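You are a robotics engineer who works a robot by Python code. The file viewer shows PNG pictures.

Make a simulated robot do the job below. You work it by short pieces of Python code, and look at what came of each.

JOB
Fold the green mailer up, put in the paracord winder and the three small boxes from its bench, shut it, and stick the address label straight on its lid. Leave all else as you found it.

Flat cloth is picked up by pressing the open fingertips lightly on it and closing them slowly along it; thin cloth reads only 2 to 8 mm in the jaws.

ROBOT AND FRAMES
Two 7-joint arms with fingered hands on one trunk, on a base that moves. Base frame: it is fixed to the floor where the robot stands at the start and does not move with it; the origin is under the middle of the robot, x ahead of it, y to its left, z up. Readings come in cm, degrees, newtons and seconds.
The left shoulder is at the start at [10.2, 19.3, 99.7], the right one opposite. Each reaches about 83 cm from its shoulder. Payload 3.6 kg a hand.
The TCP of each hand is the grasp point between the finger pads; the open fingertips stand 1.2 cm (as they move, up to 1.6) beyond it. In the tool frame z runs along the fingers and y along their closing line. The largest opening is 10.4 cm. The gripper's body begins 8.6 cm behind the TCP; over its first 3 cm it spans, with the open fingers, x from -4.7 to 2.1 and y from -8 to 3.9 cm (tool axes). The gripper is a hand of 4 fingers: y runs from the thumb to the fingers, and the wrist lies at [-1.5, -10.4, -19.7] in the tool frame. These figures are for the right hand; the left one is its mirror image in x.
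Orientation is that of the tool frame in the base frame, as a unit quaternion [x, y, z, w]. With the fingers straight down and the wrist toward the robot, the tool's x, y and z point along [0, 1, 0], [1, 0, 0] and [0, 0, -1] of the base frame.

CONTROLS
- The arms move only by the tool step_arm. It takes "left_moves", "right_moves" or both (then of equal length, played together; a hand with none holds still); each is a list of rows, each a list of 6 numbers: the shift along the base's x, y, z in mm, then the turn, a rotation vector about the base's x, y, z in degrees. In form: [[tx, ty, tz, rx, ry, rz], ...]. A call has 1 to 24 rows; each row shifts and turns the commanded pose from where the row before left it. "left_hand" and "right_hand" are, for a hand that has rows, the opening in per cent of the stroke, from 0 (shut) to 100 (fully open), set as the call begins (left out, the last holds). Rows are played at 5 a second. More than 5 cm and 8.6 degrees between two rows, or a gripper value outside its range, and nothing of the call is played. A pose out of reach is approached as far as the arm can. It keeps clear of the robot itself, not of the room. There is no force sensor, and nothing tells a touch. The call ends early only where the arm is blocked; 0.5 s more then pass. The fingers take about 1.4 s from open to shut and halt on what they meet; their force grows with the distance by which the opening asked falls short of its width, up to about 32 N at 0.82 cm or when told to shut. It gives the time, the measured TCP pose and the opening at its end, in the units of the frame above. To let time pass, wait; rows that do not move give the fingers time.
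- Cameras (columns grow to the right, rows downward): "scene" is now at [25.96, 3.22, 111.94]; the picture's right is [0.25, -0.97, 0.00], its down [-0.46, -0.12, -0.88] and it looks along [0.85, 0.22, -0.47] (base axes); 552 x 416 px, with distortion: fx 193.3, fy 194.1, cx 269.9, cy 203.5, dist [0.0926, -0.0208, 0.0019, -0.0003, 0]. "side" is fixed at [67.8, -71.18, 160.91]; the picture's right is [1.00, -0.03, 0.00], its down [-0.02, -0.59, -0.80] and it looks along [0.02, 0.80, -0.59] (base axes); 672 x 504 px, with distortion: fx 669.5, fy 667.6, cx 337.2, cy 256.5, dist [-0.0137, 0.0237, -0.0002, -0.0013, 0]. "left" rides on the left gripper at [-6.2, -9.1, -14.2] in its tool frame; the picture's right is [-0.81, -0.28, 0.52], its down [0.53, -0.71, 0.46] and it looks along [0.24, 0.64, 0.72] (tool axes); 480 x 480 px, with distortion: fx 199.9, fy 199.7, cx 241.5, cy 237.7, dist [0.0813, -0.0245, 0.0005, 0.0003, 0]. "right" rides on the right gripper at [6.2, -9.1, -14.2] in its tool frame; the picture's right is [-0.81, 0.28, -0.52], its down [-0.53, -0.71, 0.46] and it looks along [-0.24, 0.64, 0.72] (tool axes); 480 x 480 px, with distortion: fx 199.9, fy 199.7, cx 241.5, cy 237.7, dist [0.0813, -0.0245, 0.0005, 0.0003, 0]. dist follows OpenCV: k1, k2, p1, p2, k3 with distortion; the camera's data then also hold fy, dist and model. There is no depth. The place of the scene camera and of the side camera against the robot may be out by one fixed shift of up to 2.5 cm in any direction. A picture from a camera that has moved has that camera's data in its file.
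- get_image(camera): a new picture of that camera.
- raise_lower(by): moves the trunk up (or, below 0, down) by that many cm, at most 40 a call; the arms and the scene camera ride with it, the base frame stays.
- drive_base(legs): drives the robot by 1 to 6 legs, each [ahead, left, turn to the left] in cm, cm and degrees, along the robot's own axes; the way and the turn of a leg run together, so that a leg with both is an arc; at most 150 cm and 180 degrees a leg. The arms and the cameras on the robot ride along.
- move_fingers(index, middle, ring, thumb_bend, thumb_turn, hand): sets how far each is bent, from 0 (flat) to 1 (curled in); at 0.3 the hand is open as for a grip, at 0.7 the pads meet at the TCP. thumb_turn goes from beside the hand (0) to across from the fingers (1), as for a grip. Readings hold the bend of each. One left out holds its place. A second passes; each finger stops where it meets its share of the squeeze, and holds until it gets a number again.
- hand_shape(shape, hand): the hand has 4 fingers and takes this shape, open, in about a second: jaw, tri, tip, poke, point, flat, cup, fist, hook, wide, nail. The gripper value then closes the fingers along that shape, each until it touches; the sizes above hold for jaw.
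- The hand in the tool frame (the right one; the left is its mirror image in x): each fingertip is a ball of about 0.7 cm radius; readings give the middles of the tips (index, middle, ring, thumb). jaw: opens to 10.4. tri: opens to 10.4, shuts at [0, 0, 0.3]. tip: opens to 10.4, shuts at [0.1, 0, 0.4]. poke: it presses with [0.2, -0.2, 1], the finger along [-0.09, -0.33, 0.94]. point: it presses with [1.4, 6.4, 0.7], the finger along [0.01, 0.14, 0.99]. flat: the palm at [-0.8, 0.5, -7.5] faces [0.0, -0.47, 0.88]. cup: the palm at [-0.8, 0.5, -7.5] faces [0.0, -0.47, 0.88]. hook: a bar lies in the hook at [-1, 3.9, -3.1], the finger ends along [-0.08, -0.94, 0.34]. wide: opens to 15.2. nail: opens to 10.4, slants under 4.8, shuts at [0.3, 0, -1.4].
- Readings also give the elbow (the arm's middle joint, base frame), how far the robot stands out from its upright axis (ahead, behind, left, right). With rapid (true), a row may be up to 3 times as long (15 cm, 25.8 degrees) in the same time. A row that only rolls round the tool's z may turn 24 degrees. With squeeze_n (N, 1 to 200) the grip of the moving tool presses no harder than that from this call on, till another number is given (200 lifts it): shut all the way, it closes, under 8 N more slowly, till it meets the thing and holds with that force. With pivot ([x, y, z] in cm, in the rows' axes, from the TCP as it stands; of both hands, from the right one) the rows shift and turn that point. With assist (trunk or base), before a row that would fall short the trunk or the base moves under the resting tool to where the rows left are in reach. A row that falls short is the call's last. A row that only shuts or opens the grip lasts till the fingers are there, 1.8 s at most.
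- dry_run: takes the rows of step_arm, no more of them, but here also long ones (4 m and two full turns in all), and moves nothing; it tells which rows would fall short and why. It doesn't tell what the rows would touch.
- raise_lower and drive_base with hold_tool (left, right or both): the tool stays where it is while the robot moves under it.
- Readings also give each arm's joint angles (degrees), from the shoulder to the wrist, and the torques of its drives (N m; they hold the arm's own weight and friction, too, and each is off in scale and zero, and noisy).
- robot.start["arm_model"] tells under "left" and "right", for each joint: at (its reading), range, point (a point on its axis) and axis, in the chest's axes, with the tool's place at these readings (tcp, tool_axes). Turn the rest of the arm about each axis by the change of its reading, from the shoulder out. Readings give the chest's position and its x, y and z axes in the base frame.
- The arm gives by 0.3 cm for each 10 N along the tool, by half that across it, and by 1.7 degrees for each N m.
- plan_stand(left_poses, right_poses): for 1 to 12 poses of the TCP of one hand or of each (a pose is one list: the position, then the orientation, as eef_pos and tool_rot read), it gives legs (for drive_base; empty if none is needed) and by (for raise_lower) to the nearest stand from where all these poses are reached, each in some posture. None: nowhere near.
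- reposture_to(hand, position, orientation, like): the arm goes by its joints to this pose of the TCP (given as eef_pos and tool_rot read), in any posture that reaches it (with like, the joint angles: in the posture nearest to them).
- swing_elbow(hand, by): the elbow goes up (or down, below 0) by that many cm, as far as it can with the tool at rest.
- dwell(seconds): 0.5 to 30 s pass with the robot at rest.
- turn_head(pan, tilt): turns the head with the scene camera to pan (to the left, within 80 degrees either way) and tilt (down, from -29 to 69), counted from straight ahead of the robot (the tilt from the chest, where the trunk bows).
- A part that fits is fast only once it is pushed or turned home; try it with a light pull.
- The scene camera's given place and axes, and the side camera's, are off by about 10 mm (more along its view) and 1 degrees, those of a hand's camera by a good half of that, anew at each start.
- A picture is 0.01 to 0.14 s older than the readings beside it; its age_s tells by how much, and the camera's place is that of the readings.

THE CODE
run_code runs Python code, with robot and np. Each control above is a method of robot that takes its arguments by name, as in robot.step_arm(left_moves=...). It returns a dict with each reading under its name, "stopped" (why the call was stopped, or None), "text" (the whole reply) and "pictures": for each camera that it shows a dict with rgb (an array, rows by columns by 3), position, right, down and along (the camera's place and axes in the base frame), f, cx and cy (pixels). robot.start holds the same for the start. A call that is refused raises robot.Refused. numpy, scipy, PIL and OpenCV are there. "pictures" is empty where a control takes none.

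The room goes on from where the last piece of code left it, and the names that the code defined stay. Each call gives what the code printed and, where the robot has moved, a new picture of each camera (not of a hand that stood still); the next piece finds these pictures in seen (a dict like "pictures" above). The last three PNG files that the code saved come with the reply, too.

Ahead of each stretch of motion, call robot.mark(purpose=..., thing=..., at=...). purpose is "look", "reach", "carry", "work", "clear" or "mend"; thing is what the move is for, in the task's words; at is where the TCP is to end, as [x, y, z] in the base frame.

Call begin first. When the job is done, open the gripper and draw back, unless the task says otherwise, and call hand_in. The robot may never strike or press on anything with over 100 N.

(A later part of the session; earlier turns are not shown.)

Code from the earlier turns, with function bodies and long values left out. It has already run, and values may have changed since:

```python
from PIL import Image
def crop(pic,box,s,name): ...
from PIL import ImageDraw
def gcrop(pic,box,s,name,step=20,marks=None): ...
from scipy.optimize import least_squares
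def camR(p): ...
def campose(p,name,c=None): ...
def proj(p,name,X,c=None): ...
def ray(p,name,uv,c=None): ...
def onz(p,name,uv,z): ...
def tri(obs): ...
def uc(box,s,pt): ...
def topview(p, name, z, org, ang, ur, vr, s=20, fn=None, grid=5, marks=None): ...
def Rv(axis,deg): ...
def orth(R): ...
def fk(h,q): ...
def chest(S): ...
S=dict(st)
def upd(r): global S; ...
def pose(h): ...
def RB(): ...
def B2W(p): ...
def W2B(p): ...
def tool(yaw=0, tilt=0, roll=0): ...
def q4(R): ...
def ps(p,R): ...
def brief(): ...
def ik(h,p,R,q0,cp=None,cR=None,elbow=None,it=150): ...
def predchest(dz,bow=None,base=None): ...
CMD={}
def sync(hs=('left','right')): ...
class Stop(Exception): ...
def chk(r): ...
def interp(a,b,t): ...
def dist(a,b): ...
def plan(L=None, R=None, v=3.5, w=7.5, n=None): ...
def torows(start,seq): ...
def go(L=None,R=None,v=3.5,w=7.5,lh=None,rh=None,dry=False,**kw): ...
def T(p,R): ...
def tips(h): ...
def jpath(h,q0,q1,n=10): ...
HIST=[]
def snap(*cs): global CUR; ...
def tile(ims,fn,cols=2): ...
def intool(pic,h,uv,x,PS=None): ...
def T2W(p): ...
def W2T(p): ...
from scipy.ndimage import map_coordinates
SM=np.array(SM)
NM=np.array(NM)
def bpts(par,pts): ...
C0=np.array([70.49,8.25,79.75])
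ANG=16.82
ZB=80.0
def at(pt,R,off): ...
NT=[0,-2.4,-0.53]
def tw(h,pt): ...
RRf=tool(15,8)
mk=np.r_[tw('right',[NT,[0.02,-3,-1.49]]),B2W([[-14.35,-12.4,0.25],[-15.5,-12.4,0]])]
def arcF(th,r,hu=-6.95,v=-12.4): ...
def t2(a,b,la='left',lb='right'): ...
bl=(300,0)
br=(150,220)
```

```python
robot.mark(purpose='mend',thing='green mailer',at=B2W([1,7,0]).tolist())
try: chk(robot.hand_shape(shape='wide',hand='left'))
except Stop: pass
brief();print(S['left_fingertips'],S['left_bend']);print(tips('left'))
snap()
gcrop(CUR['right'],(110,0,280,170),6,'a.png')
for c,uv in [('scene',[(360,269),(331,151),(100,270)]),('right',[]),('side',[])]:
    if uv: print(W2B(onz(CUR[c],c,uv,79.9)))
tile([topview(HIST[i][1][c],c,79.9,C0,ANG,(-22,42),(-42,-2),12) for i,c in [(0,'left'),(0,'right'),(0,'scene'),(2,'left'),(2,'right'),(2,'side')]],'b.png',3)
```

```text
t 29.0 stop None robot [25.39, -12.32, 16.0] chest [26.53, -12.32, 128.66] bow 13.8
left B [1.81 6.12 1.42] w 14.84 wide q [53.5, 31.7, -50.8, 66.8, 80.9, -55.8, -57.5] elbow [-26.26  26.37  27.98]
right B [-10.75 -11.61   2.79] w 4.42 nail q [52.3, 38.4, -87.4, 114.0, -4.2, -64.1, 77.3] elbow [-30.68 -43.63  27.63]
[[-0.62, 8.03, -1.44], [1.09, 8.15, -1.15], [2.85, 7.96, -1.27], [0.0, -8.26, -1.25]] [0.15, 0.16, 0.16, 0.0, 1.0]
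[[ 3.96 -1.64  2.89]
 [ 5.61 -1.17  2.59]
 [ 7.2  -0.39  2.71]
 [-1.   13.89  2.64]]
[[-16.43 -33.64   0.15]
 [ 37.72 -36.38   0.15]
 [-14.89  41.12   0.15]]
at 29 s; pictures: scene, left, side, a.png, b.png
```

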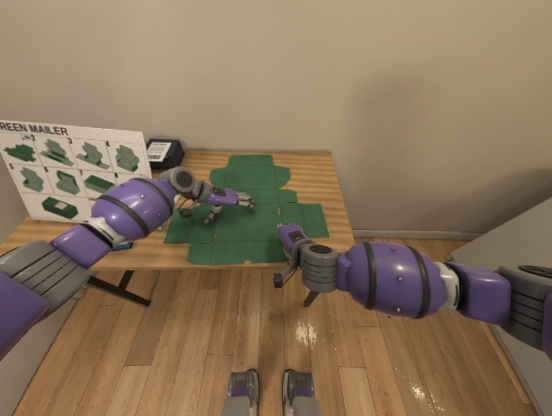

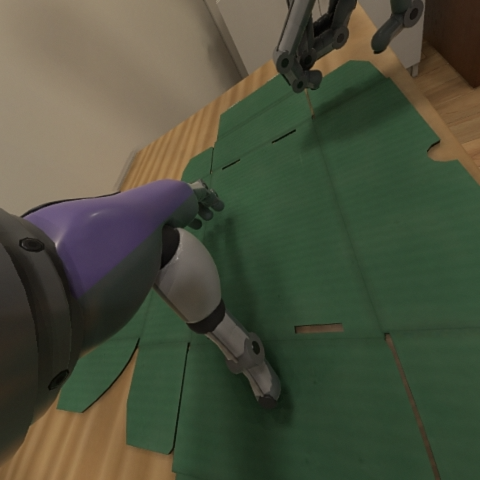

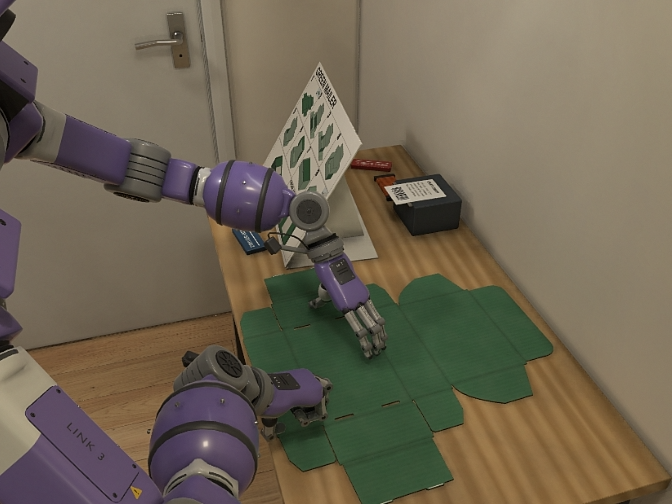

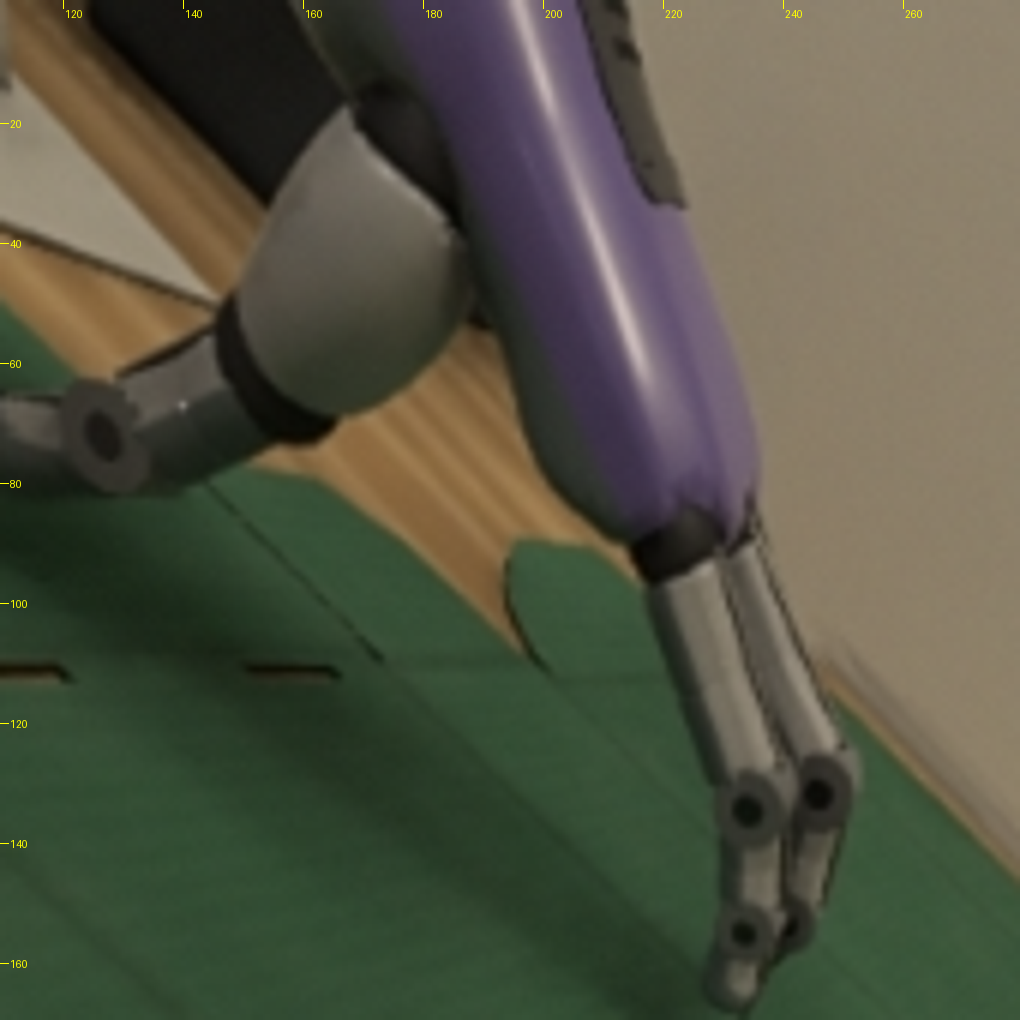

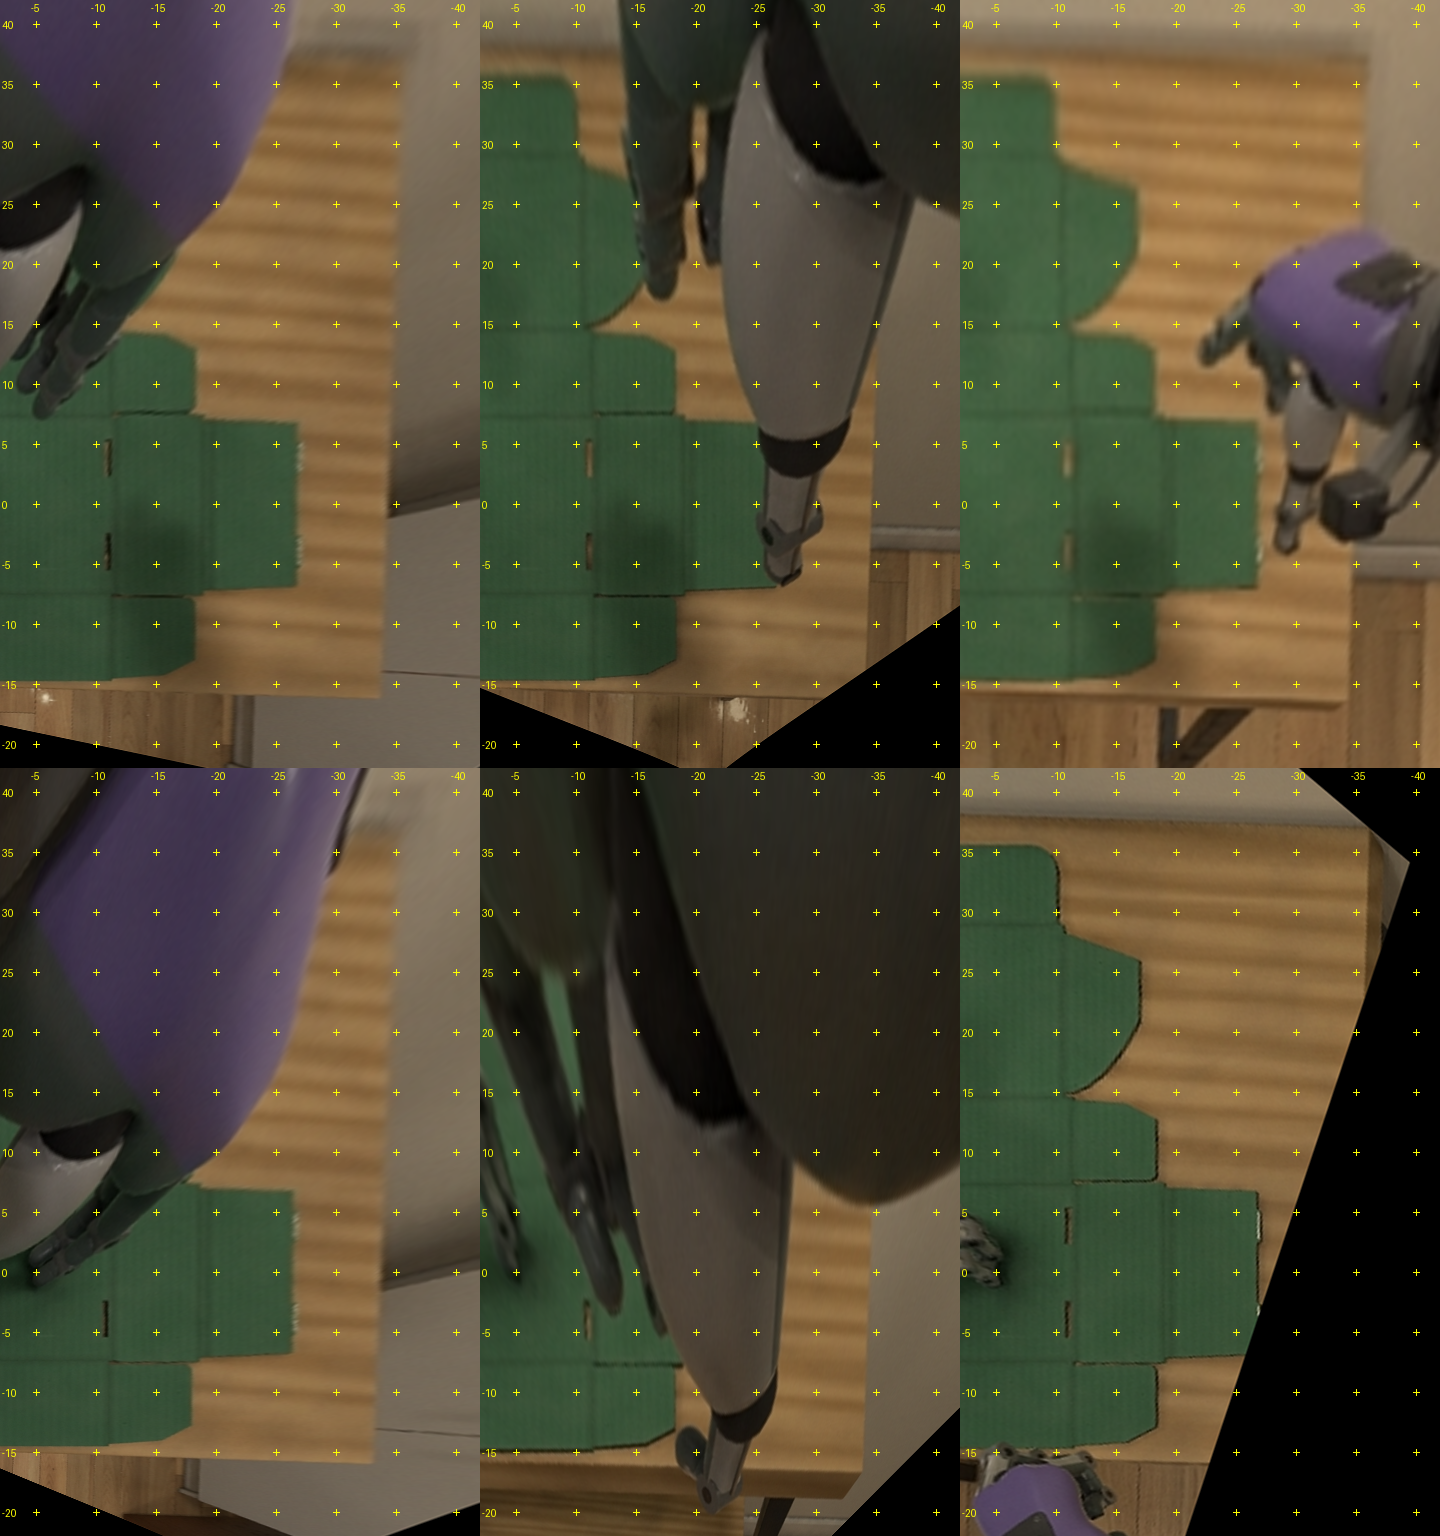

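```python
K0=B2W([-16.2,-33.9,0.15]);KANG=14.9
def K2W(p): return K0+np.array(p,float)@Rv([0,0,1],KANG).T
def W2K(p): return (np.array(p,float)-K0)@Rv([0,0,1],KANG)
def fitblank(views,par,sel=None,rng=6,it=3):
    par=np.array(par,float);idx=np.arange(len(SM)) if sel is None else np.where(sel)[0]
    for _ in range(it):
        meas=[];pp=np.r_[par,1.0]
        for c,pic in views:
            g=pic['rgb'][...,1].astype(float)-pic['rgb'][...,0];H,Wd=g.shape
            a=proj(pic,c,bpts(pp,SM));tg=proj(pic,c,bpts(pp,SM+0.1*NM[:,::-1]*[1,-1]))-a;b=proj(pic,c,bpts(pp,SM+0.1*NM))-a
            t,R=campose(pic,c);Y=(bpts(pp,SM)-t)@R
            n=tg[:,::-1]*[1,-1];n/=np.linalg.norm(n,axis=1)[:,None];n*=np.sign((n*b).sum(1))[:,None]
            ss=np.arange(-rng,rng+.01,0.25);ii=[];uu=[]
            for i in idx:
                if Y[i,2]<=0 or np.hypot(*Y[i,:2])>1.6*Y[i,2] or not(7<a[i,0]<Wd-8 and 7<a[i,1]<H-8): continue
                pr=map_coordinates(g,(a[i]+ss[:,None]*n[i])[:,::-1].T,order=1)
                gi,go_=pr[:6].mean(),pr[-6:].mean()
                if gi<15 or go_>-15: continue
                th=gi*0.55+go_*0.45;k=np.argmax(pr<th)
                if k<2: continue
                f=(pr[k-1]-th)/(pr[k-1]-pr[k]);ii.append(i);uu.append(a[i]+(ss[k-1]+0.25*f)*n[i])
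            meas.append((c,pic,np.array(ii,int),np.array(uu),n[ii]))
        def res(v):
            r=[]
            for c,pic,ii,uu,n in meas:
                if len(ii): r+=list(((proj(pic,c,bpts(np.r_[v,1],SM[ii]))-uu)*n).sum(1))
            return np.r_[r,(v[2]-79.8)*5]
        s=least_squares(res,par,loss='soft_l1',f_scale=0.7);par=s.x
    print('fit',par,np.std(s.fun).round(2),[len(m[2]) for m in meas]);return par
par=fitblank(list(CUR.items()),[70.7,8.2,79.8,18.2])
C0=np.array([par[0],par[1],79.9]);ANG=par[3]
print('in K',W2K(C0))
RL=tool(-90,0,20);LT=np.array([0,-8.26,-1.25]);LI=np.array([-0.62,8.03,-1.44])
pL=at([0.3,15.3,0.9],RL,LT);print(W2B(pL[0]+RL@LI))
robot.mark(purpose='reach',thing='green mailer',at=pL[0].tolist())
RRf=tool(35,8)
Lp=[at([0.3,15.3,2.0],RL,LT),at([0.3,15.3,0.65],RL,LT)]
Rp=[(K2W([-11,2,8]),RRf),(K2W([-11.5,1,8]),RRf)]
go(L=Lp,R=Rp,v=[4,0.7],dry=True)
try: go(L=Lp,R=Rp,v=[4,0.7]);brief()
except Stop: brief()
print(tips('left'),S['left_fingertips'],S['left_joint torques'])
```

```text
fit [70.78  8.38 79.72 18.18] 0.63 [152, 131, 69, 47]
in K [15.37 34.48  0.  ]
[-0.35 -0.99  0.87]
dry 9 every row is in reach
left fingertips at the last pose, as now bent (base frame): [[70.8, 7.2, 80.5], [72.4, 7.6, 81.0], [73.9, 8.3, 81.6], [66.3, 23.0, 80.6]]
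right fingertips at the last pose, as now bent (base frame): [[55.0, -28.5, 89.8], [53.5, -32.2, 92.6], [54.6, -33.5, 93.4], [51.5, -33.2, 89.0]]
t 31.2 stop None robot [25.39, -12.32, 16.0] chest [26.38, -12.2, 128.82] bow 13.6
left B [ 0.7   7.03 -0.3 ] w 15.16 wide q [46.1, 36.4, -50.2, 75.3, 80.9, -46.6, -83.2] elbow [-29.25  29.48  26.86]
right B [-28.89 -31.81   8.14] w 4.42 nail q [39.8, 94.8, -92.5, 134.7, -46.4, -19.0, 99.3] elbow [-48.8  -56.51  48.11]
[[-0.31 -1.32  1.  ]
 [ 1.22 -1.28  1.39]
 [ 2.74 -1.36  2.36]
 [ 0.2  15.42  1.01]] [[-0.5, 8.36, -1.51], [1.07, 8.32, -1.35], [2.83, 8.4, -1.75], [-0.03, -8.38, -1.46]] [13.04, 2.92, 3.46, 4.86, 0.17, 0.38, -0.19]
at 31 s; pictures: scene, right, left, side
```

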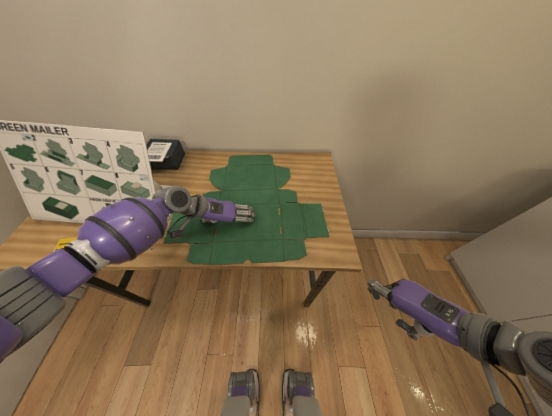

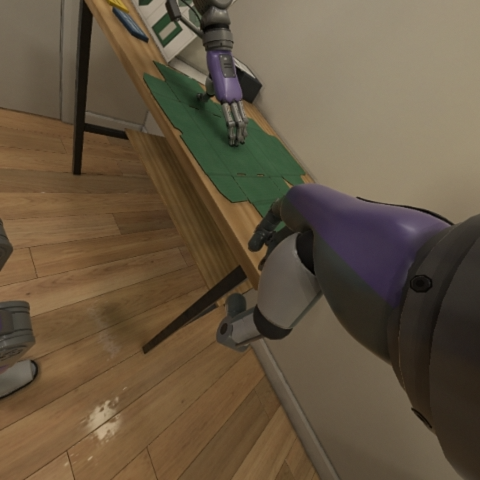

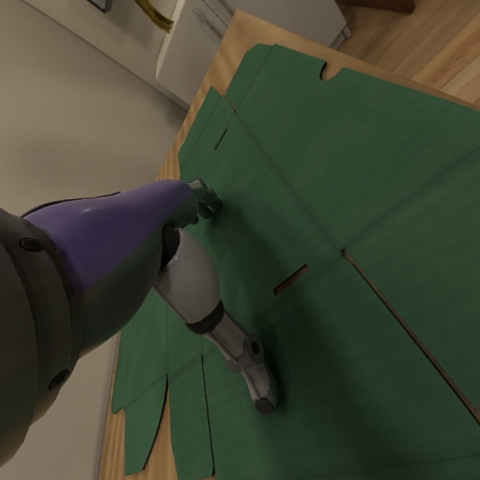

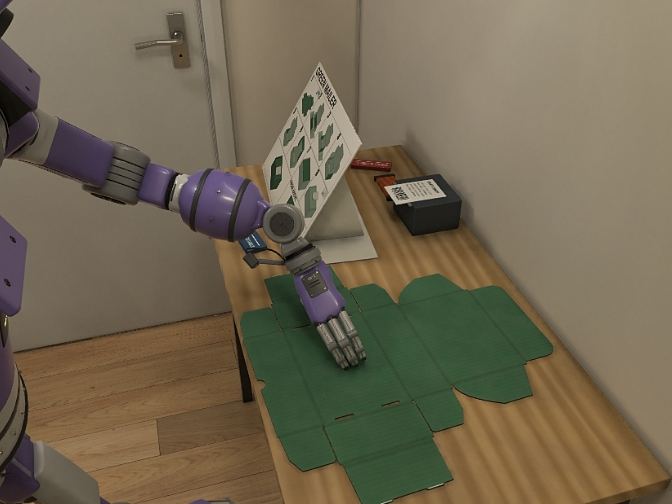

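```python
relL=(W2B(CMD['left'][0]),RB().T@CMD['left'][1])
C0old,ANGold=C0.copy(),ANG
C0=K2W([5.2,14.3,0]);ANG=KANG
tgt=(B2W(relL[0]-[0,0,0.1]),RB()@relL[1])
robot.mark(purpose='work',thing='green mailer',at=tgt[0].tolist())
a=(CMD['left'][0]-[0,0,0.1],CMD['left'][1])
Lp=[interp(a,tgt,t) for t in [0.02,0.08,0.18,0.3,0.42,0.54,0.66,0.78,0.89,0.96,1.0]]
go(L=Lp,dry=True)
try: go(L=Lp);brief()
except Stop: brief()
print(tips('left'),S['left_fingertips'],S['left_joint torques'])
snap()
tile([topview(CUR[c],c,80.0,C0,ANG,(-20,38),(-30,30),12) for c in ['left','right','scene','side']],'a.png')
```

```text
dry 11 every row is in reach
left fingertips at the last pose, as now bent (base frame): [[66.2, -15.0, 80.6], [67.8, -14.6, 80.9], [69.2, -14.4, 81.9], [62.4, 1.2, 80.7]]
t 33.9 stop None robot [25.39, -12.32, 15.9] chest [26.44, -12.33, 128.69] bow 13.8
left B [ 1.03  7.04 -0.19] w 15.16 wide q [39.8, 21.5, -60.1, 93.0, 42.8, -47.6, -45.8] elbow [-22.21  40.11  22.14]
right B [-16.79 -13.22   8.12] w 4.42 nail q [39.9, 94.9, -92.4, 134.9, -46.3, -19.0, 99.1] elbow [-35.31 -39.03  48.11]
[[-0.18 -1.09  1.02]
 [ 1.61 -1.26  1.54]
 [ 3.13 -1.32  2.51]
 [ 0.5  15.3   1.13]] [[-0.78, 8.14, -1.47], [1.07, 8.32, -1.35], [2.83, 8.4, -1.75], [-0.01, -8.24, -1.5]] [10.48, -2.35, 2.68, 6.15, 0.19, 0.37, -0.23]
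at 34 s; pictures: scene, left, side, a.png
```

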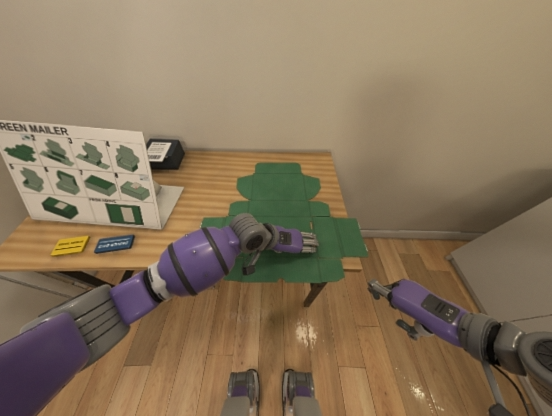

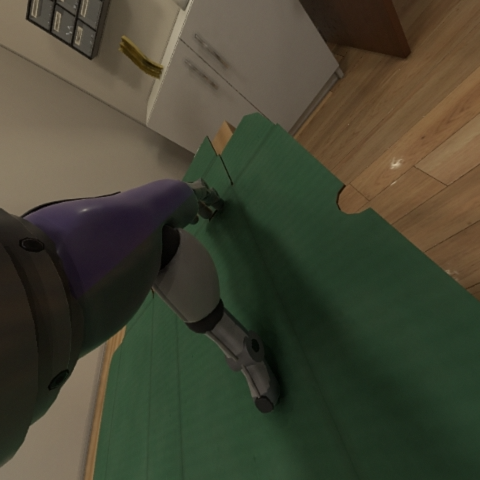

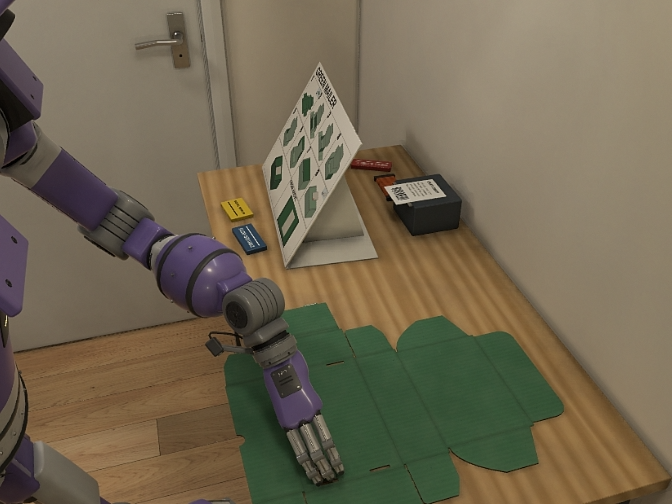

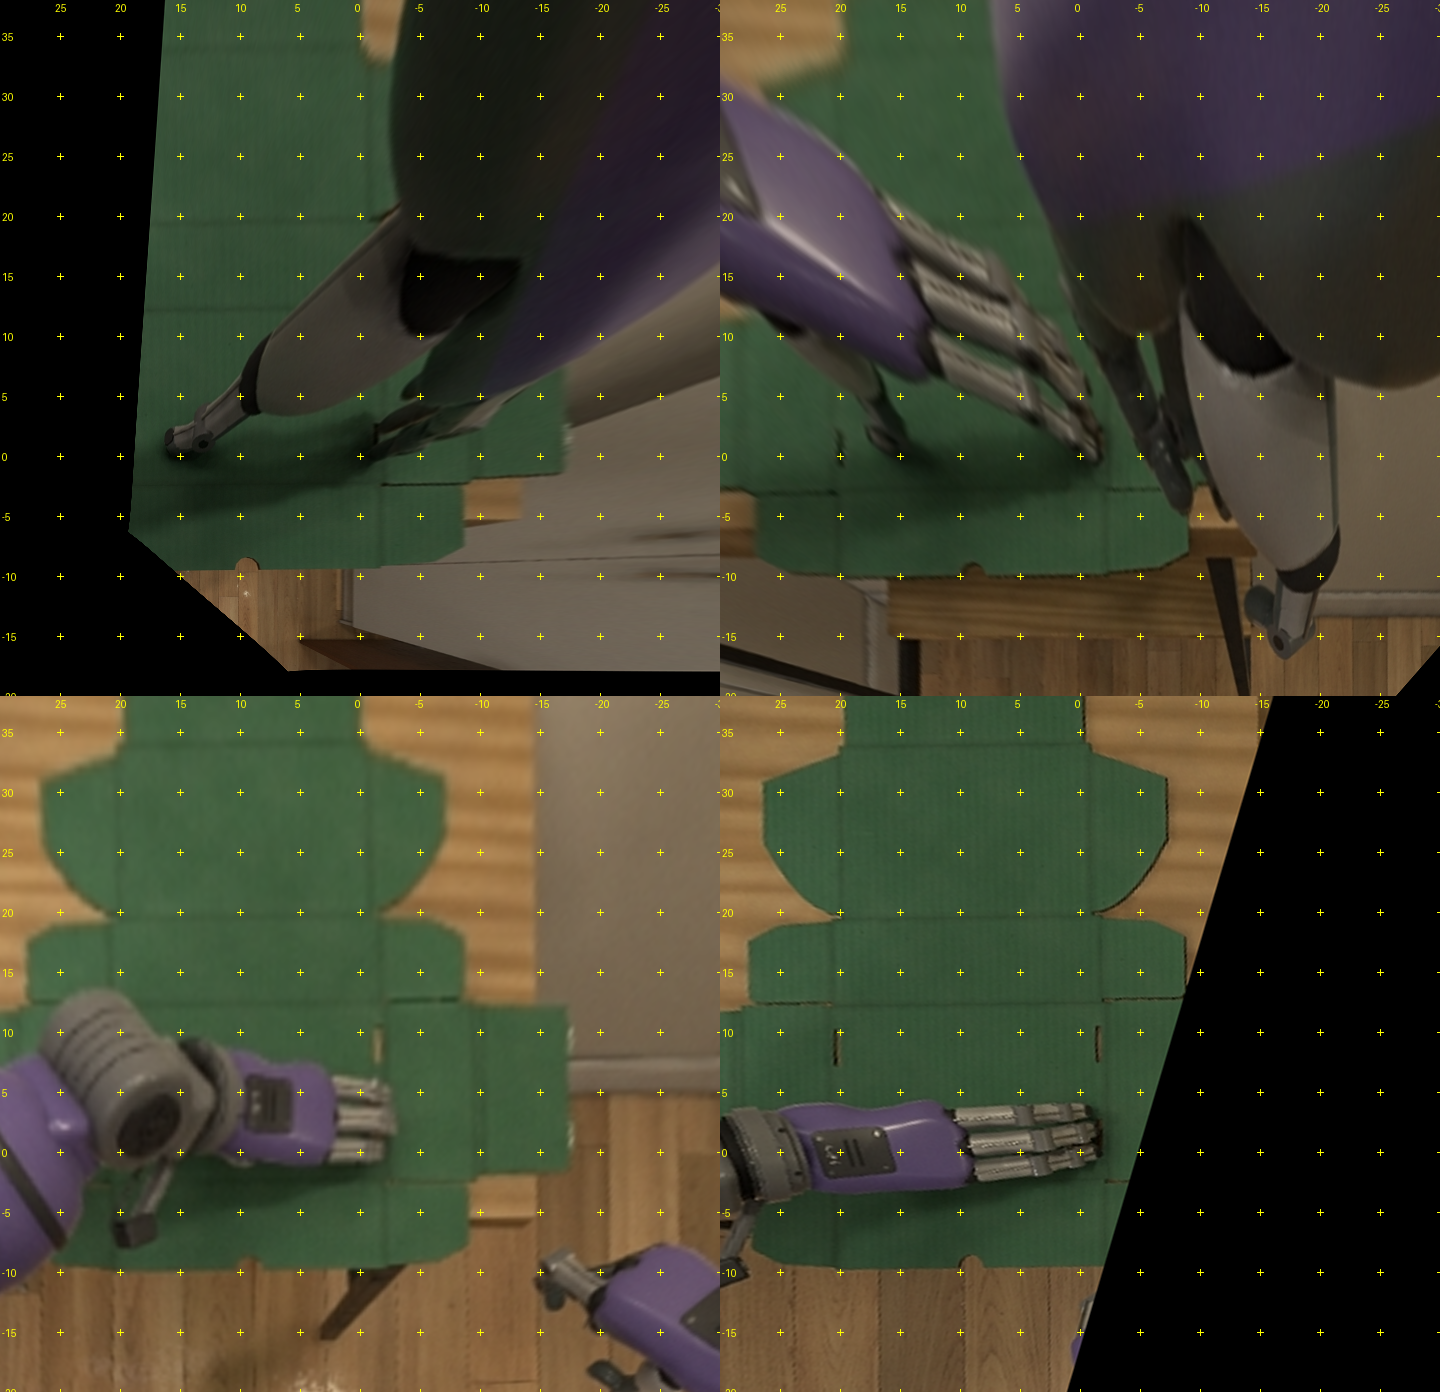

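```python
TGT=C0.copy();TGT[2]=79.95
g0=B2W([5,9.4,0])
par=fitblank(list(CUR.items()),[g0[0],g0[1],79.8,15.2])
C0=np.array([par[0],par[1],79.95]);ANG=par[3];print('K',W2K(C0))
rem=TGT-C0;remB=rem@RB();print(remB)
RL=tool(-90,0,20)
s0=np.array([0.3,15.3,0])-remB*0.85
print(s0,tips('left'))
robot.mark(purpose='mend',thing='green mailer',at=at([s0[0],s0[1],0.5],RL,LT)[0].tolist())
c=W2B(CMD['left'][0]+CMD['left'][1]@LT)
Lp=[at([c[0]+0.5,c[1]+1,2.2],RL,LT),at([s0[0],s0[1],2.0],RL,LT),at([s0[0],s0[1],0.45],RL,LT)]
try:
    go(L=Lp,v=[2,4.2,0.8])
    a=CMD['left'];robot.mark(purpose='work',thing='green mailer',at=(a[0]+rem*1.85).tolist())
    go(L=[(a[0]+rem*t,a[1]) for t in [0.05,0.15,1.0]],v=1.3);brief()
except Stop: brief()
snap()
g0=C0+rem*0.6
par=fitblank(list(CUR.items()),[g0[0],g0[1],79.8,15.2],rng=10,it=4)
tile([topview(CUR[c],c,80.0,TGT,KANG,(-20,38),(-30,30),12) for c in ['left','right','scene','side']],'a.png')
print(W2K([par[0],par[1],80]))
```

```text
fit [68.6  -3.35 79.86 15.72] 0.56 [162, 126, 51, 81]
K [10.25 23.7   0.05]
[-5.18 -9.32  0.  ]
[ 4.71 23.22  0.  ] [[ -5.37 -10.41   0.97]
 [ -3.59 -10.6    1.49]
 [ -2.07 -10.69   2.46]
 [ -4.47   5.96   1.08]]
t 38.5 stop None robot [25.39, -12.32, 16.0] chest [26.43, -12.33, 128.69] bow 13.7
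left B [ 0.21  5.53 -0.37] w 15.16 wide q [43.1, 29.7, -57.1, 88.8, 58.9, -44.5, -59.1] elbow [-25.72  35.36  24.37]
right B [-22.09 -22.31   8.02] w 4.42 nail q [39.9, 95.0, -92.4, 134.9, -46.3, -19.0, 99.2] elbow [-41.05 -47.85  48.06]
fit [68.63 -3.39 79.77 15.64] 0.57 [157, 137, 44, 60]
[10.26 23.65  0.1 ]
at 39 s; pictures: scene, left, side, a.png
```

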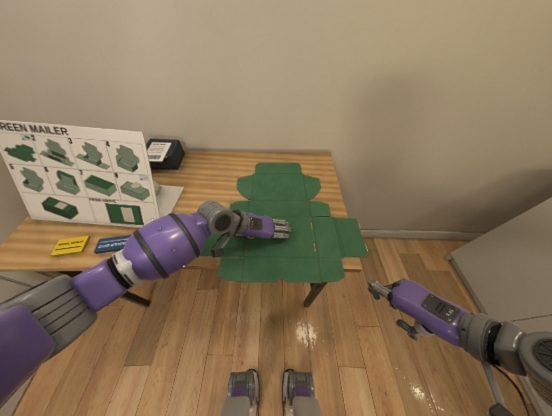

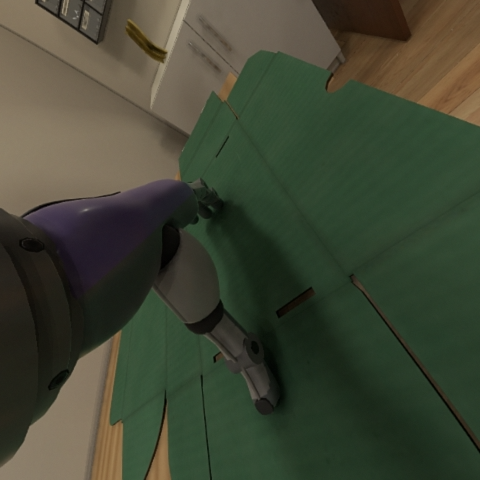

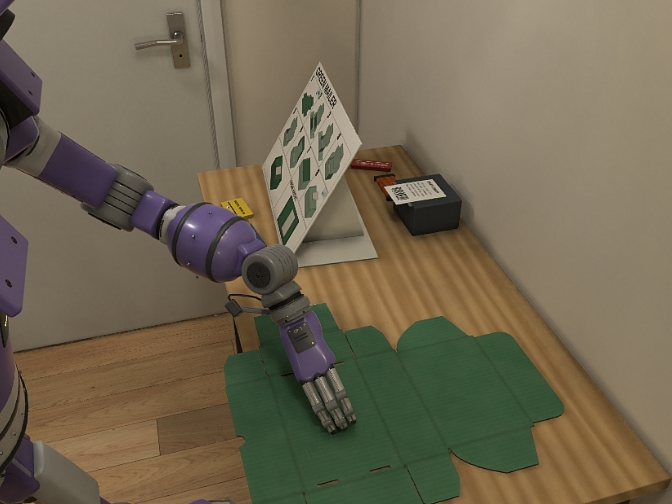

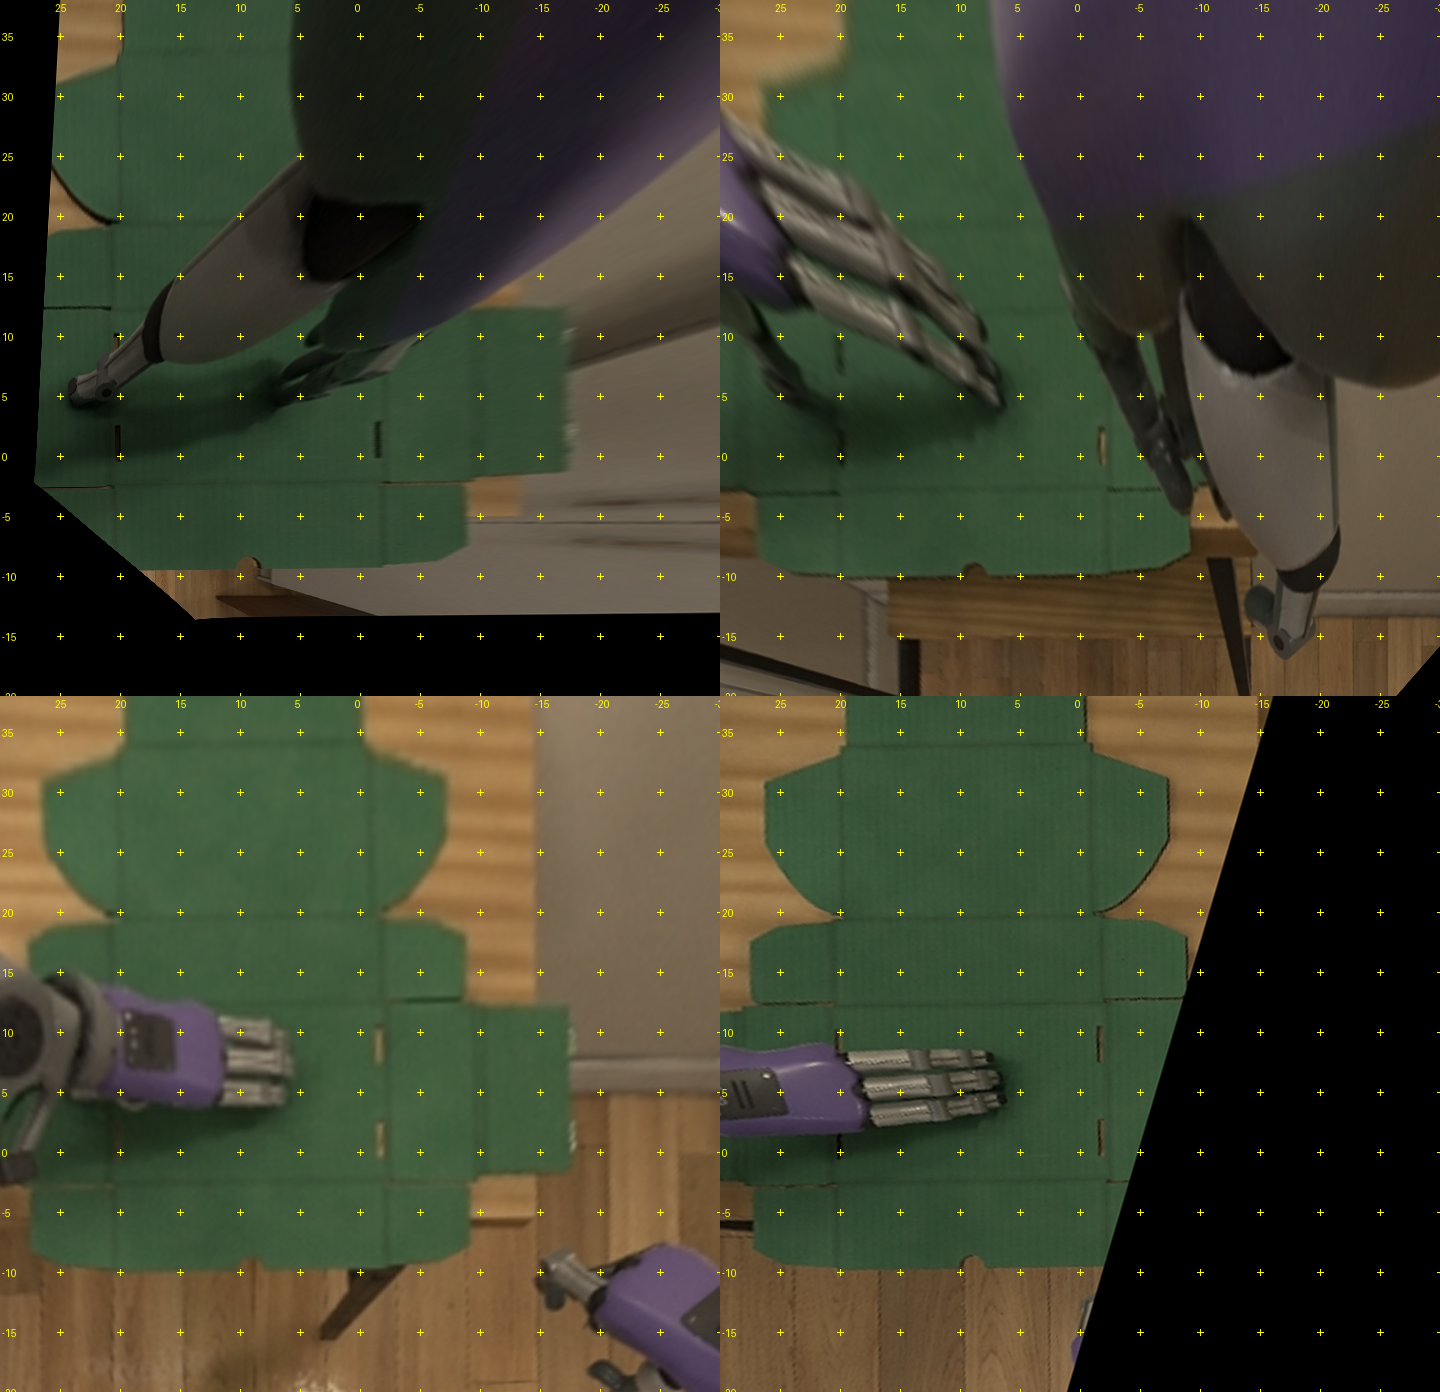

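```python
C0=np.array([68.62,-3.37,79.95]);ANG=15.68
def Tm(R=np.eye(3),t=(0,0,0)):
    M=np.eye(4);M[:3,:3]=R;M[:3,3]=t;return M
def hinge(p,axis,deg):
    R=Rv(axis,deg);return Tm(R,np.array(p)-R@np.array(p))
ZH=0.12
def boxT(a):
    g=lambda k:a.get(k,0);M={'base':np.eye(4)}
    M['F']=hinge([-7.4,0,ZH],[0,1,0],g('F'));M['B']=hinge([7.4,0,ZH],[0,-1,0],g('B'))
    M['lid']=M['B']@hinge([14.65,0,ZH],[0,-1,0],g('lid'));M['tuck']=M['lid']@hinge([29,0,ZH],[0,-1,0],g('tuck'))
    for s,sg in (('L',1),('R',-1)):
        M['eF'+s]=M['F']@hinge([0,sg*11.2,ZH],[sg,0,0],g('eF'+s));M['eB'+s]=M['B']@hinge([0,sg*11.2,ZH],[sg,0,0],g('eB'+s))
        M['w'+s]=M['lid']@hinge([0,sg*10.45,ZH],[sg,0,0],g('w'+s))
        M['o'+s]=hinge([0,sg*11.5,ZH],[sg,0,0],g('o'+s));M['s'+s]=M['o'+s]@hinge([0,sg*18.85,ZH],[sg,0,0],g('s'+s));M['i'+s]=M['s'+s]@hinge([0,sg*19.5,ZH],[sg,0,0],g('i'+s))
    return M
PG={'base':[(-7.4,-11.5),(-7.4,11.5),(7.4,11.5),(7.4,-11.5)],'F':[(-7.4,-11.2),(-14.6,-11.2),(-14.6,-1),(-13.6,0),(-14.6,1),(-14.6,11.2),(-7.4,11.2)],'B':[(7.4,-11.2),(14.65,-11.2),(14.65,11.2),(7.4,11.2)],
'lid':[(14.65,-10.45),(29,-10.45),(29,10.45),(14.65,10.45)],'tuck':[(29,-10),(34,-10),(35.15,-9.5),(35.6,-8.3),(35.6,8.3),(35.15,9.5),(34,10),(29,10)]}
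for s,sg in (('L',1),('R',-1)):
    m=lambda l:[(u,sg*v) for u,v in l]
    PG['eF'+s]=m([(-7.65,11.2),(-14.4,11.2),(-14.05,15.9),(-12.85,18.2),(-7.65,18.2)]);PG['eB'+s]=m([(7.65,11.2),(14.4,11.2),(14.05,15.9),(12.85,18.2),(7.65,18.2)])
    PG['w'+s]=m([(14.9,10.45),(15.7,12.6),(17.3,14.4),(21,16.8),(26.1,16.8),(28.3,10.45)])
    PG['o'+s]=m([(-7.4,11.5),(-7.4,18.85),(7.4,18.85),(7.4,11.5)]);PG['s'+s]=m([(-7.1,18.85),(-7.1,19.5),(7.1,19.5),(7.1,18.85)]);PG['i'+s]=m([(-7.05,19.5),(-6.8,26.55),(6.8,26.55),(7.05,19.5)])
def bp(a,k,uv,z=ZH):
    uv=np.atleast_2d(uv);M=boxT(a)[k];return (np.c_[uv,np.full(len(uv),z),np.ones(len(uv))]@M.T)[:,:3]
def overlay(c,a,box=None,s=3,fn=None,pic=None,extra=None):
    pic=pic or CUR[c];H,Wd=pic['rgb'].shape[:2]
    if box is None: box=(0,0,Wd,H)
    im=Image.fromarray(pic['rgb']).crop(box);im=im.resize((int(im.width*s),int(im.height*s)),Image.BICUBIC);d=ImageDraw.Draw(im)
    t,R=campose(pic,c)
    for k,pg in PG.items():
        X=B2W(bp(a,k,pg))
        for i in range(len(X)):
            L_=np.linspace(X[i],X[(i+1)%len(X)],9);Y=(L_-t)@R
            if (Y[:,2]<=0).any() or (np.hypot(Y[:,0],Y[:,1])>1.9*Y[:,2]).any(): continue
            uv=(proj(pic,c,L_)+0.5-np.array(box[:2]))*s;d.line([tuple(x) for x in uv],fill=(255,60,255),width=1)
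    if extra is not None:
        for x,y in (proj(pic,c,extra)+0.5-np.array(box[:2]))*s: d.ellipse([x-3,y-3,x+3,y+3],outline=(255,255,0))
    for x in range((box[0]//20+1)*20,box[2],20): d.text(((x+0.5-box[0])*s,0),'|%d'%x,fill=(255,255,0))
    for y in range((box[1]//20+1)*20,box[3],20): d.text((0,(y+0.5-box[1])*s-5),'-%d'%y,fill=(255,255,0))
    if fn: im.save(fn)
    return im
A={}
TB=np.array([0.02,-3.05,-1.45])
def ballF(th,r,v=-8.5,off=0.82):
    t=np.radians(th);return [-7.4-r*np.cos(t)-off*np.sin(t),v,ZH+r*np.sin(t)-off*np.cos(t)]
pre=[at([-19,-12,0.5],tool(35,28),TB),at([-16.2,-9.5,-1.3],tool(35,32),TB),at([-13.7,-8.5,-1.2],tool(35,32),TB)]
for p,R in pre: print(W2B(p+R@np.array([0.07,3.05,-1.39])),W2B(p+R@np.array([-1.5,-10.4,-19.7])))
arc=[at(ballF(t,6.25-0.6*t/110),tool(35-15*t/110,32-20*t/110),TB) for t in range(0,111,10)]
go(R=pre+arc,dry=True)
q=np.array(S['right_joint angles'])
for p,R in plan(R=pre+arc)['right']:
    q,e,E,Wr=ik('right',p,R,q);print(q.round(0),round(e,2),W2B(E).round(0))
```

```text
[-14.59  -8.85   3.31] [-30.46 -21.88  13.16]
[-11.97  -6.47   1.88] [-28.36 -19.87  10.28]
[-9.47 -5.47  1.98] [-25.86 -18.87  10.38]
dry 20 every row is in reach
right fingertips at the last pose, as now bent (base frame): [[69.7, -9.6, 87.0], [67.0, -12.8, 89.5], [67.6, -14.4, 90.3], [64.9, -13.1, 85.7]]
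[ 39.  89. -93. 132. -52. -24. 104.] 0.0 [-40. -48.  45.]
[ 37.  82. -93. 129. -58. -29. 107.] 0.0 [-38. -47.  42.]
[ 35.  76. -93. 125. -63. -33. 110.] 0.0 [-37. -46.  38.]
[ 34.  69. -92. 121. -68. -36. 114.] 0.0 [-37. -45.  35.]
[ 33.  63. -92. 115. -73. -39. 117.] 0.0 [-36. -43.  32.]
[ 33.  59. -91. 112. -76. -39. 119.] 0.0 [-35. -42.  31.]
[ 34.  56. -91. 108. -78. -39. 122.] 0.0 [-35. -41.  29.]
[ 36.  54. -90. 106. -75. -37. 120.] 0.0 [-33. -40.  29.]
[ 36.  54. -90. 107. -73. -37. 119.] 0.0 [-33. -40.  29.]
[ 38.  55. -90. 111. -65. -38. 113.] 0.0 [-33. -40.  30.]
[ 40.  56. -91. 114. -58. -39. 107.] 0.0 [-33. -41.  30.]
[ 42.  57. -92. 117. -50. -41. 101.] 0.0 [-32. -41.  31.]
[ 44.  57. -92. 119. -43. -42.  97.] 0.0 [-31. -41.  31.]
[ 47.  57. -93. 120. -37. -44.  93.] 0.0 [-31. -41.  32.]
[ 50.  56. -93. 121. -30. -46.  90.] 0.0 [-30. -41.  32.]
[ 52.  56. -93. 122. -24. -47.  87.] 0.0 [-29. -41.  32.]
[ 55.  55. -93. 121. -19. -49.  85.] 0.0 [-28. -40.  33.]
[ 57.  54. -93. 120. -14. -50.  84.] 0.0 [-27. -40.  33.]
[ 59.  52. -93. 119.  -9. -51.  82.] 0.0 [-26. -39.  33.]
[ 61.  51. -93. 117.  -5. -51.  81.] 0.0 [-25. -39.  33.]
at 39 s; pictures: scene, side
```

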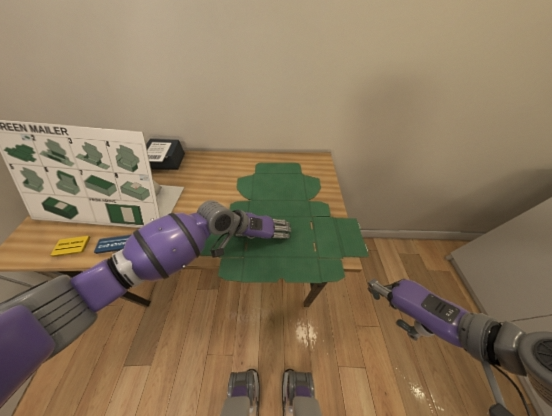

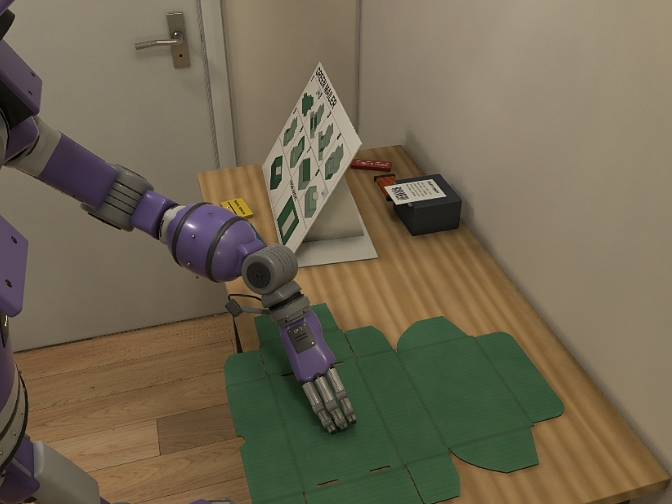

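```python
robot.mark(purpose='reach',thing='green mailer front wall',at=pre[-1][0].tolist())
try:
    go(R=pre,v=[4,2,1.3])
    robot.mark(purpose='work',thing='green mailer front wall',at=arc[-1][0].tolist())
    go(R=arc[:7]);brief()
except Stop: brief()
snap();A['F']=60
print(S['right_fingertips'],S['right_joint torques'],S['left_joint torques'],tips('left'))
overlay('side',A,(200,290,580,504),3.5,'a.png');overlay('right',A,None,2,'b.png')
```

```text
t 43.0 stop None robot [25.4, -12.32, 16.0] chest [26.54, -12.38, 128.76] bow 13.7
left B [ 0.36  5.5  -0.14] w 15.13 wide q [43.1, 29.6, -57.0, 89.1, 58.1, -44.7, -58.2] elbow [-25.83  35.41  24.17]
right B [-8.11 -7.    4.51] w 4.62 nail q [50.4, 56.2, -94.6, 121.3, -31.4, -46.2, 91.3] elbow [-29.49 -40.76  32.38]
[[0.07, 3.05, -1.39], [-0.91, -0.39, -4.73], [-2.52, -0.72, -5.52], [0.08, -3.09, -1.39]] [8.86, 3.11, 7.4, 5.92, -1.38, 0.02, 0.19] [7.88, 2.8, 1.78, 3.39, 0.16, -0.48, -0.43] [[-0.58 -2.77  1.13]
 [ 0.93 -2.81  1.56]
 [ 2.45 -2.87  2.54]
 [-0.14 13.88  1.16]]
at 43 s; pictures: scene, right, side, a.png, b.png
```

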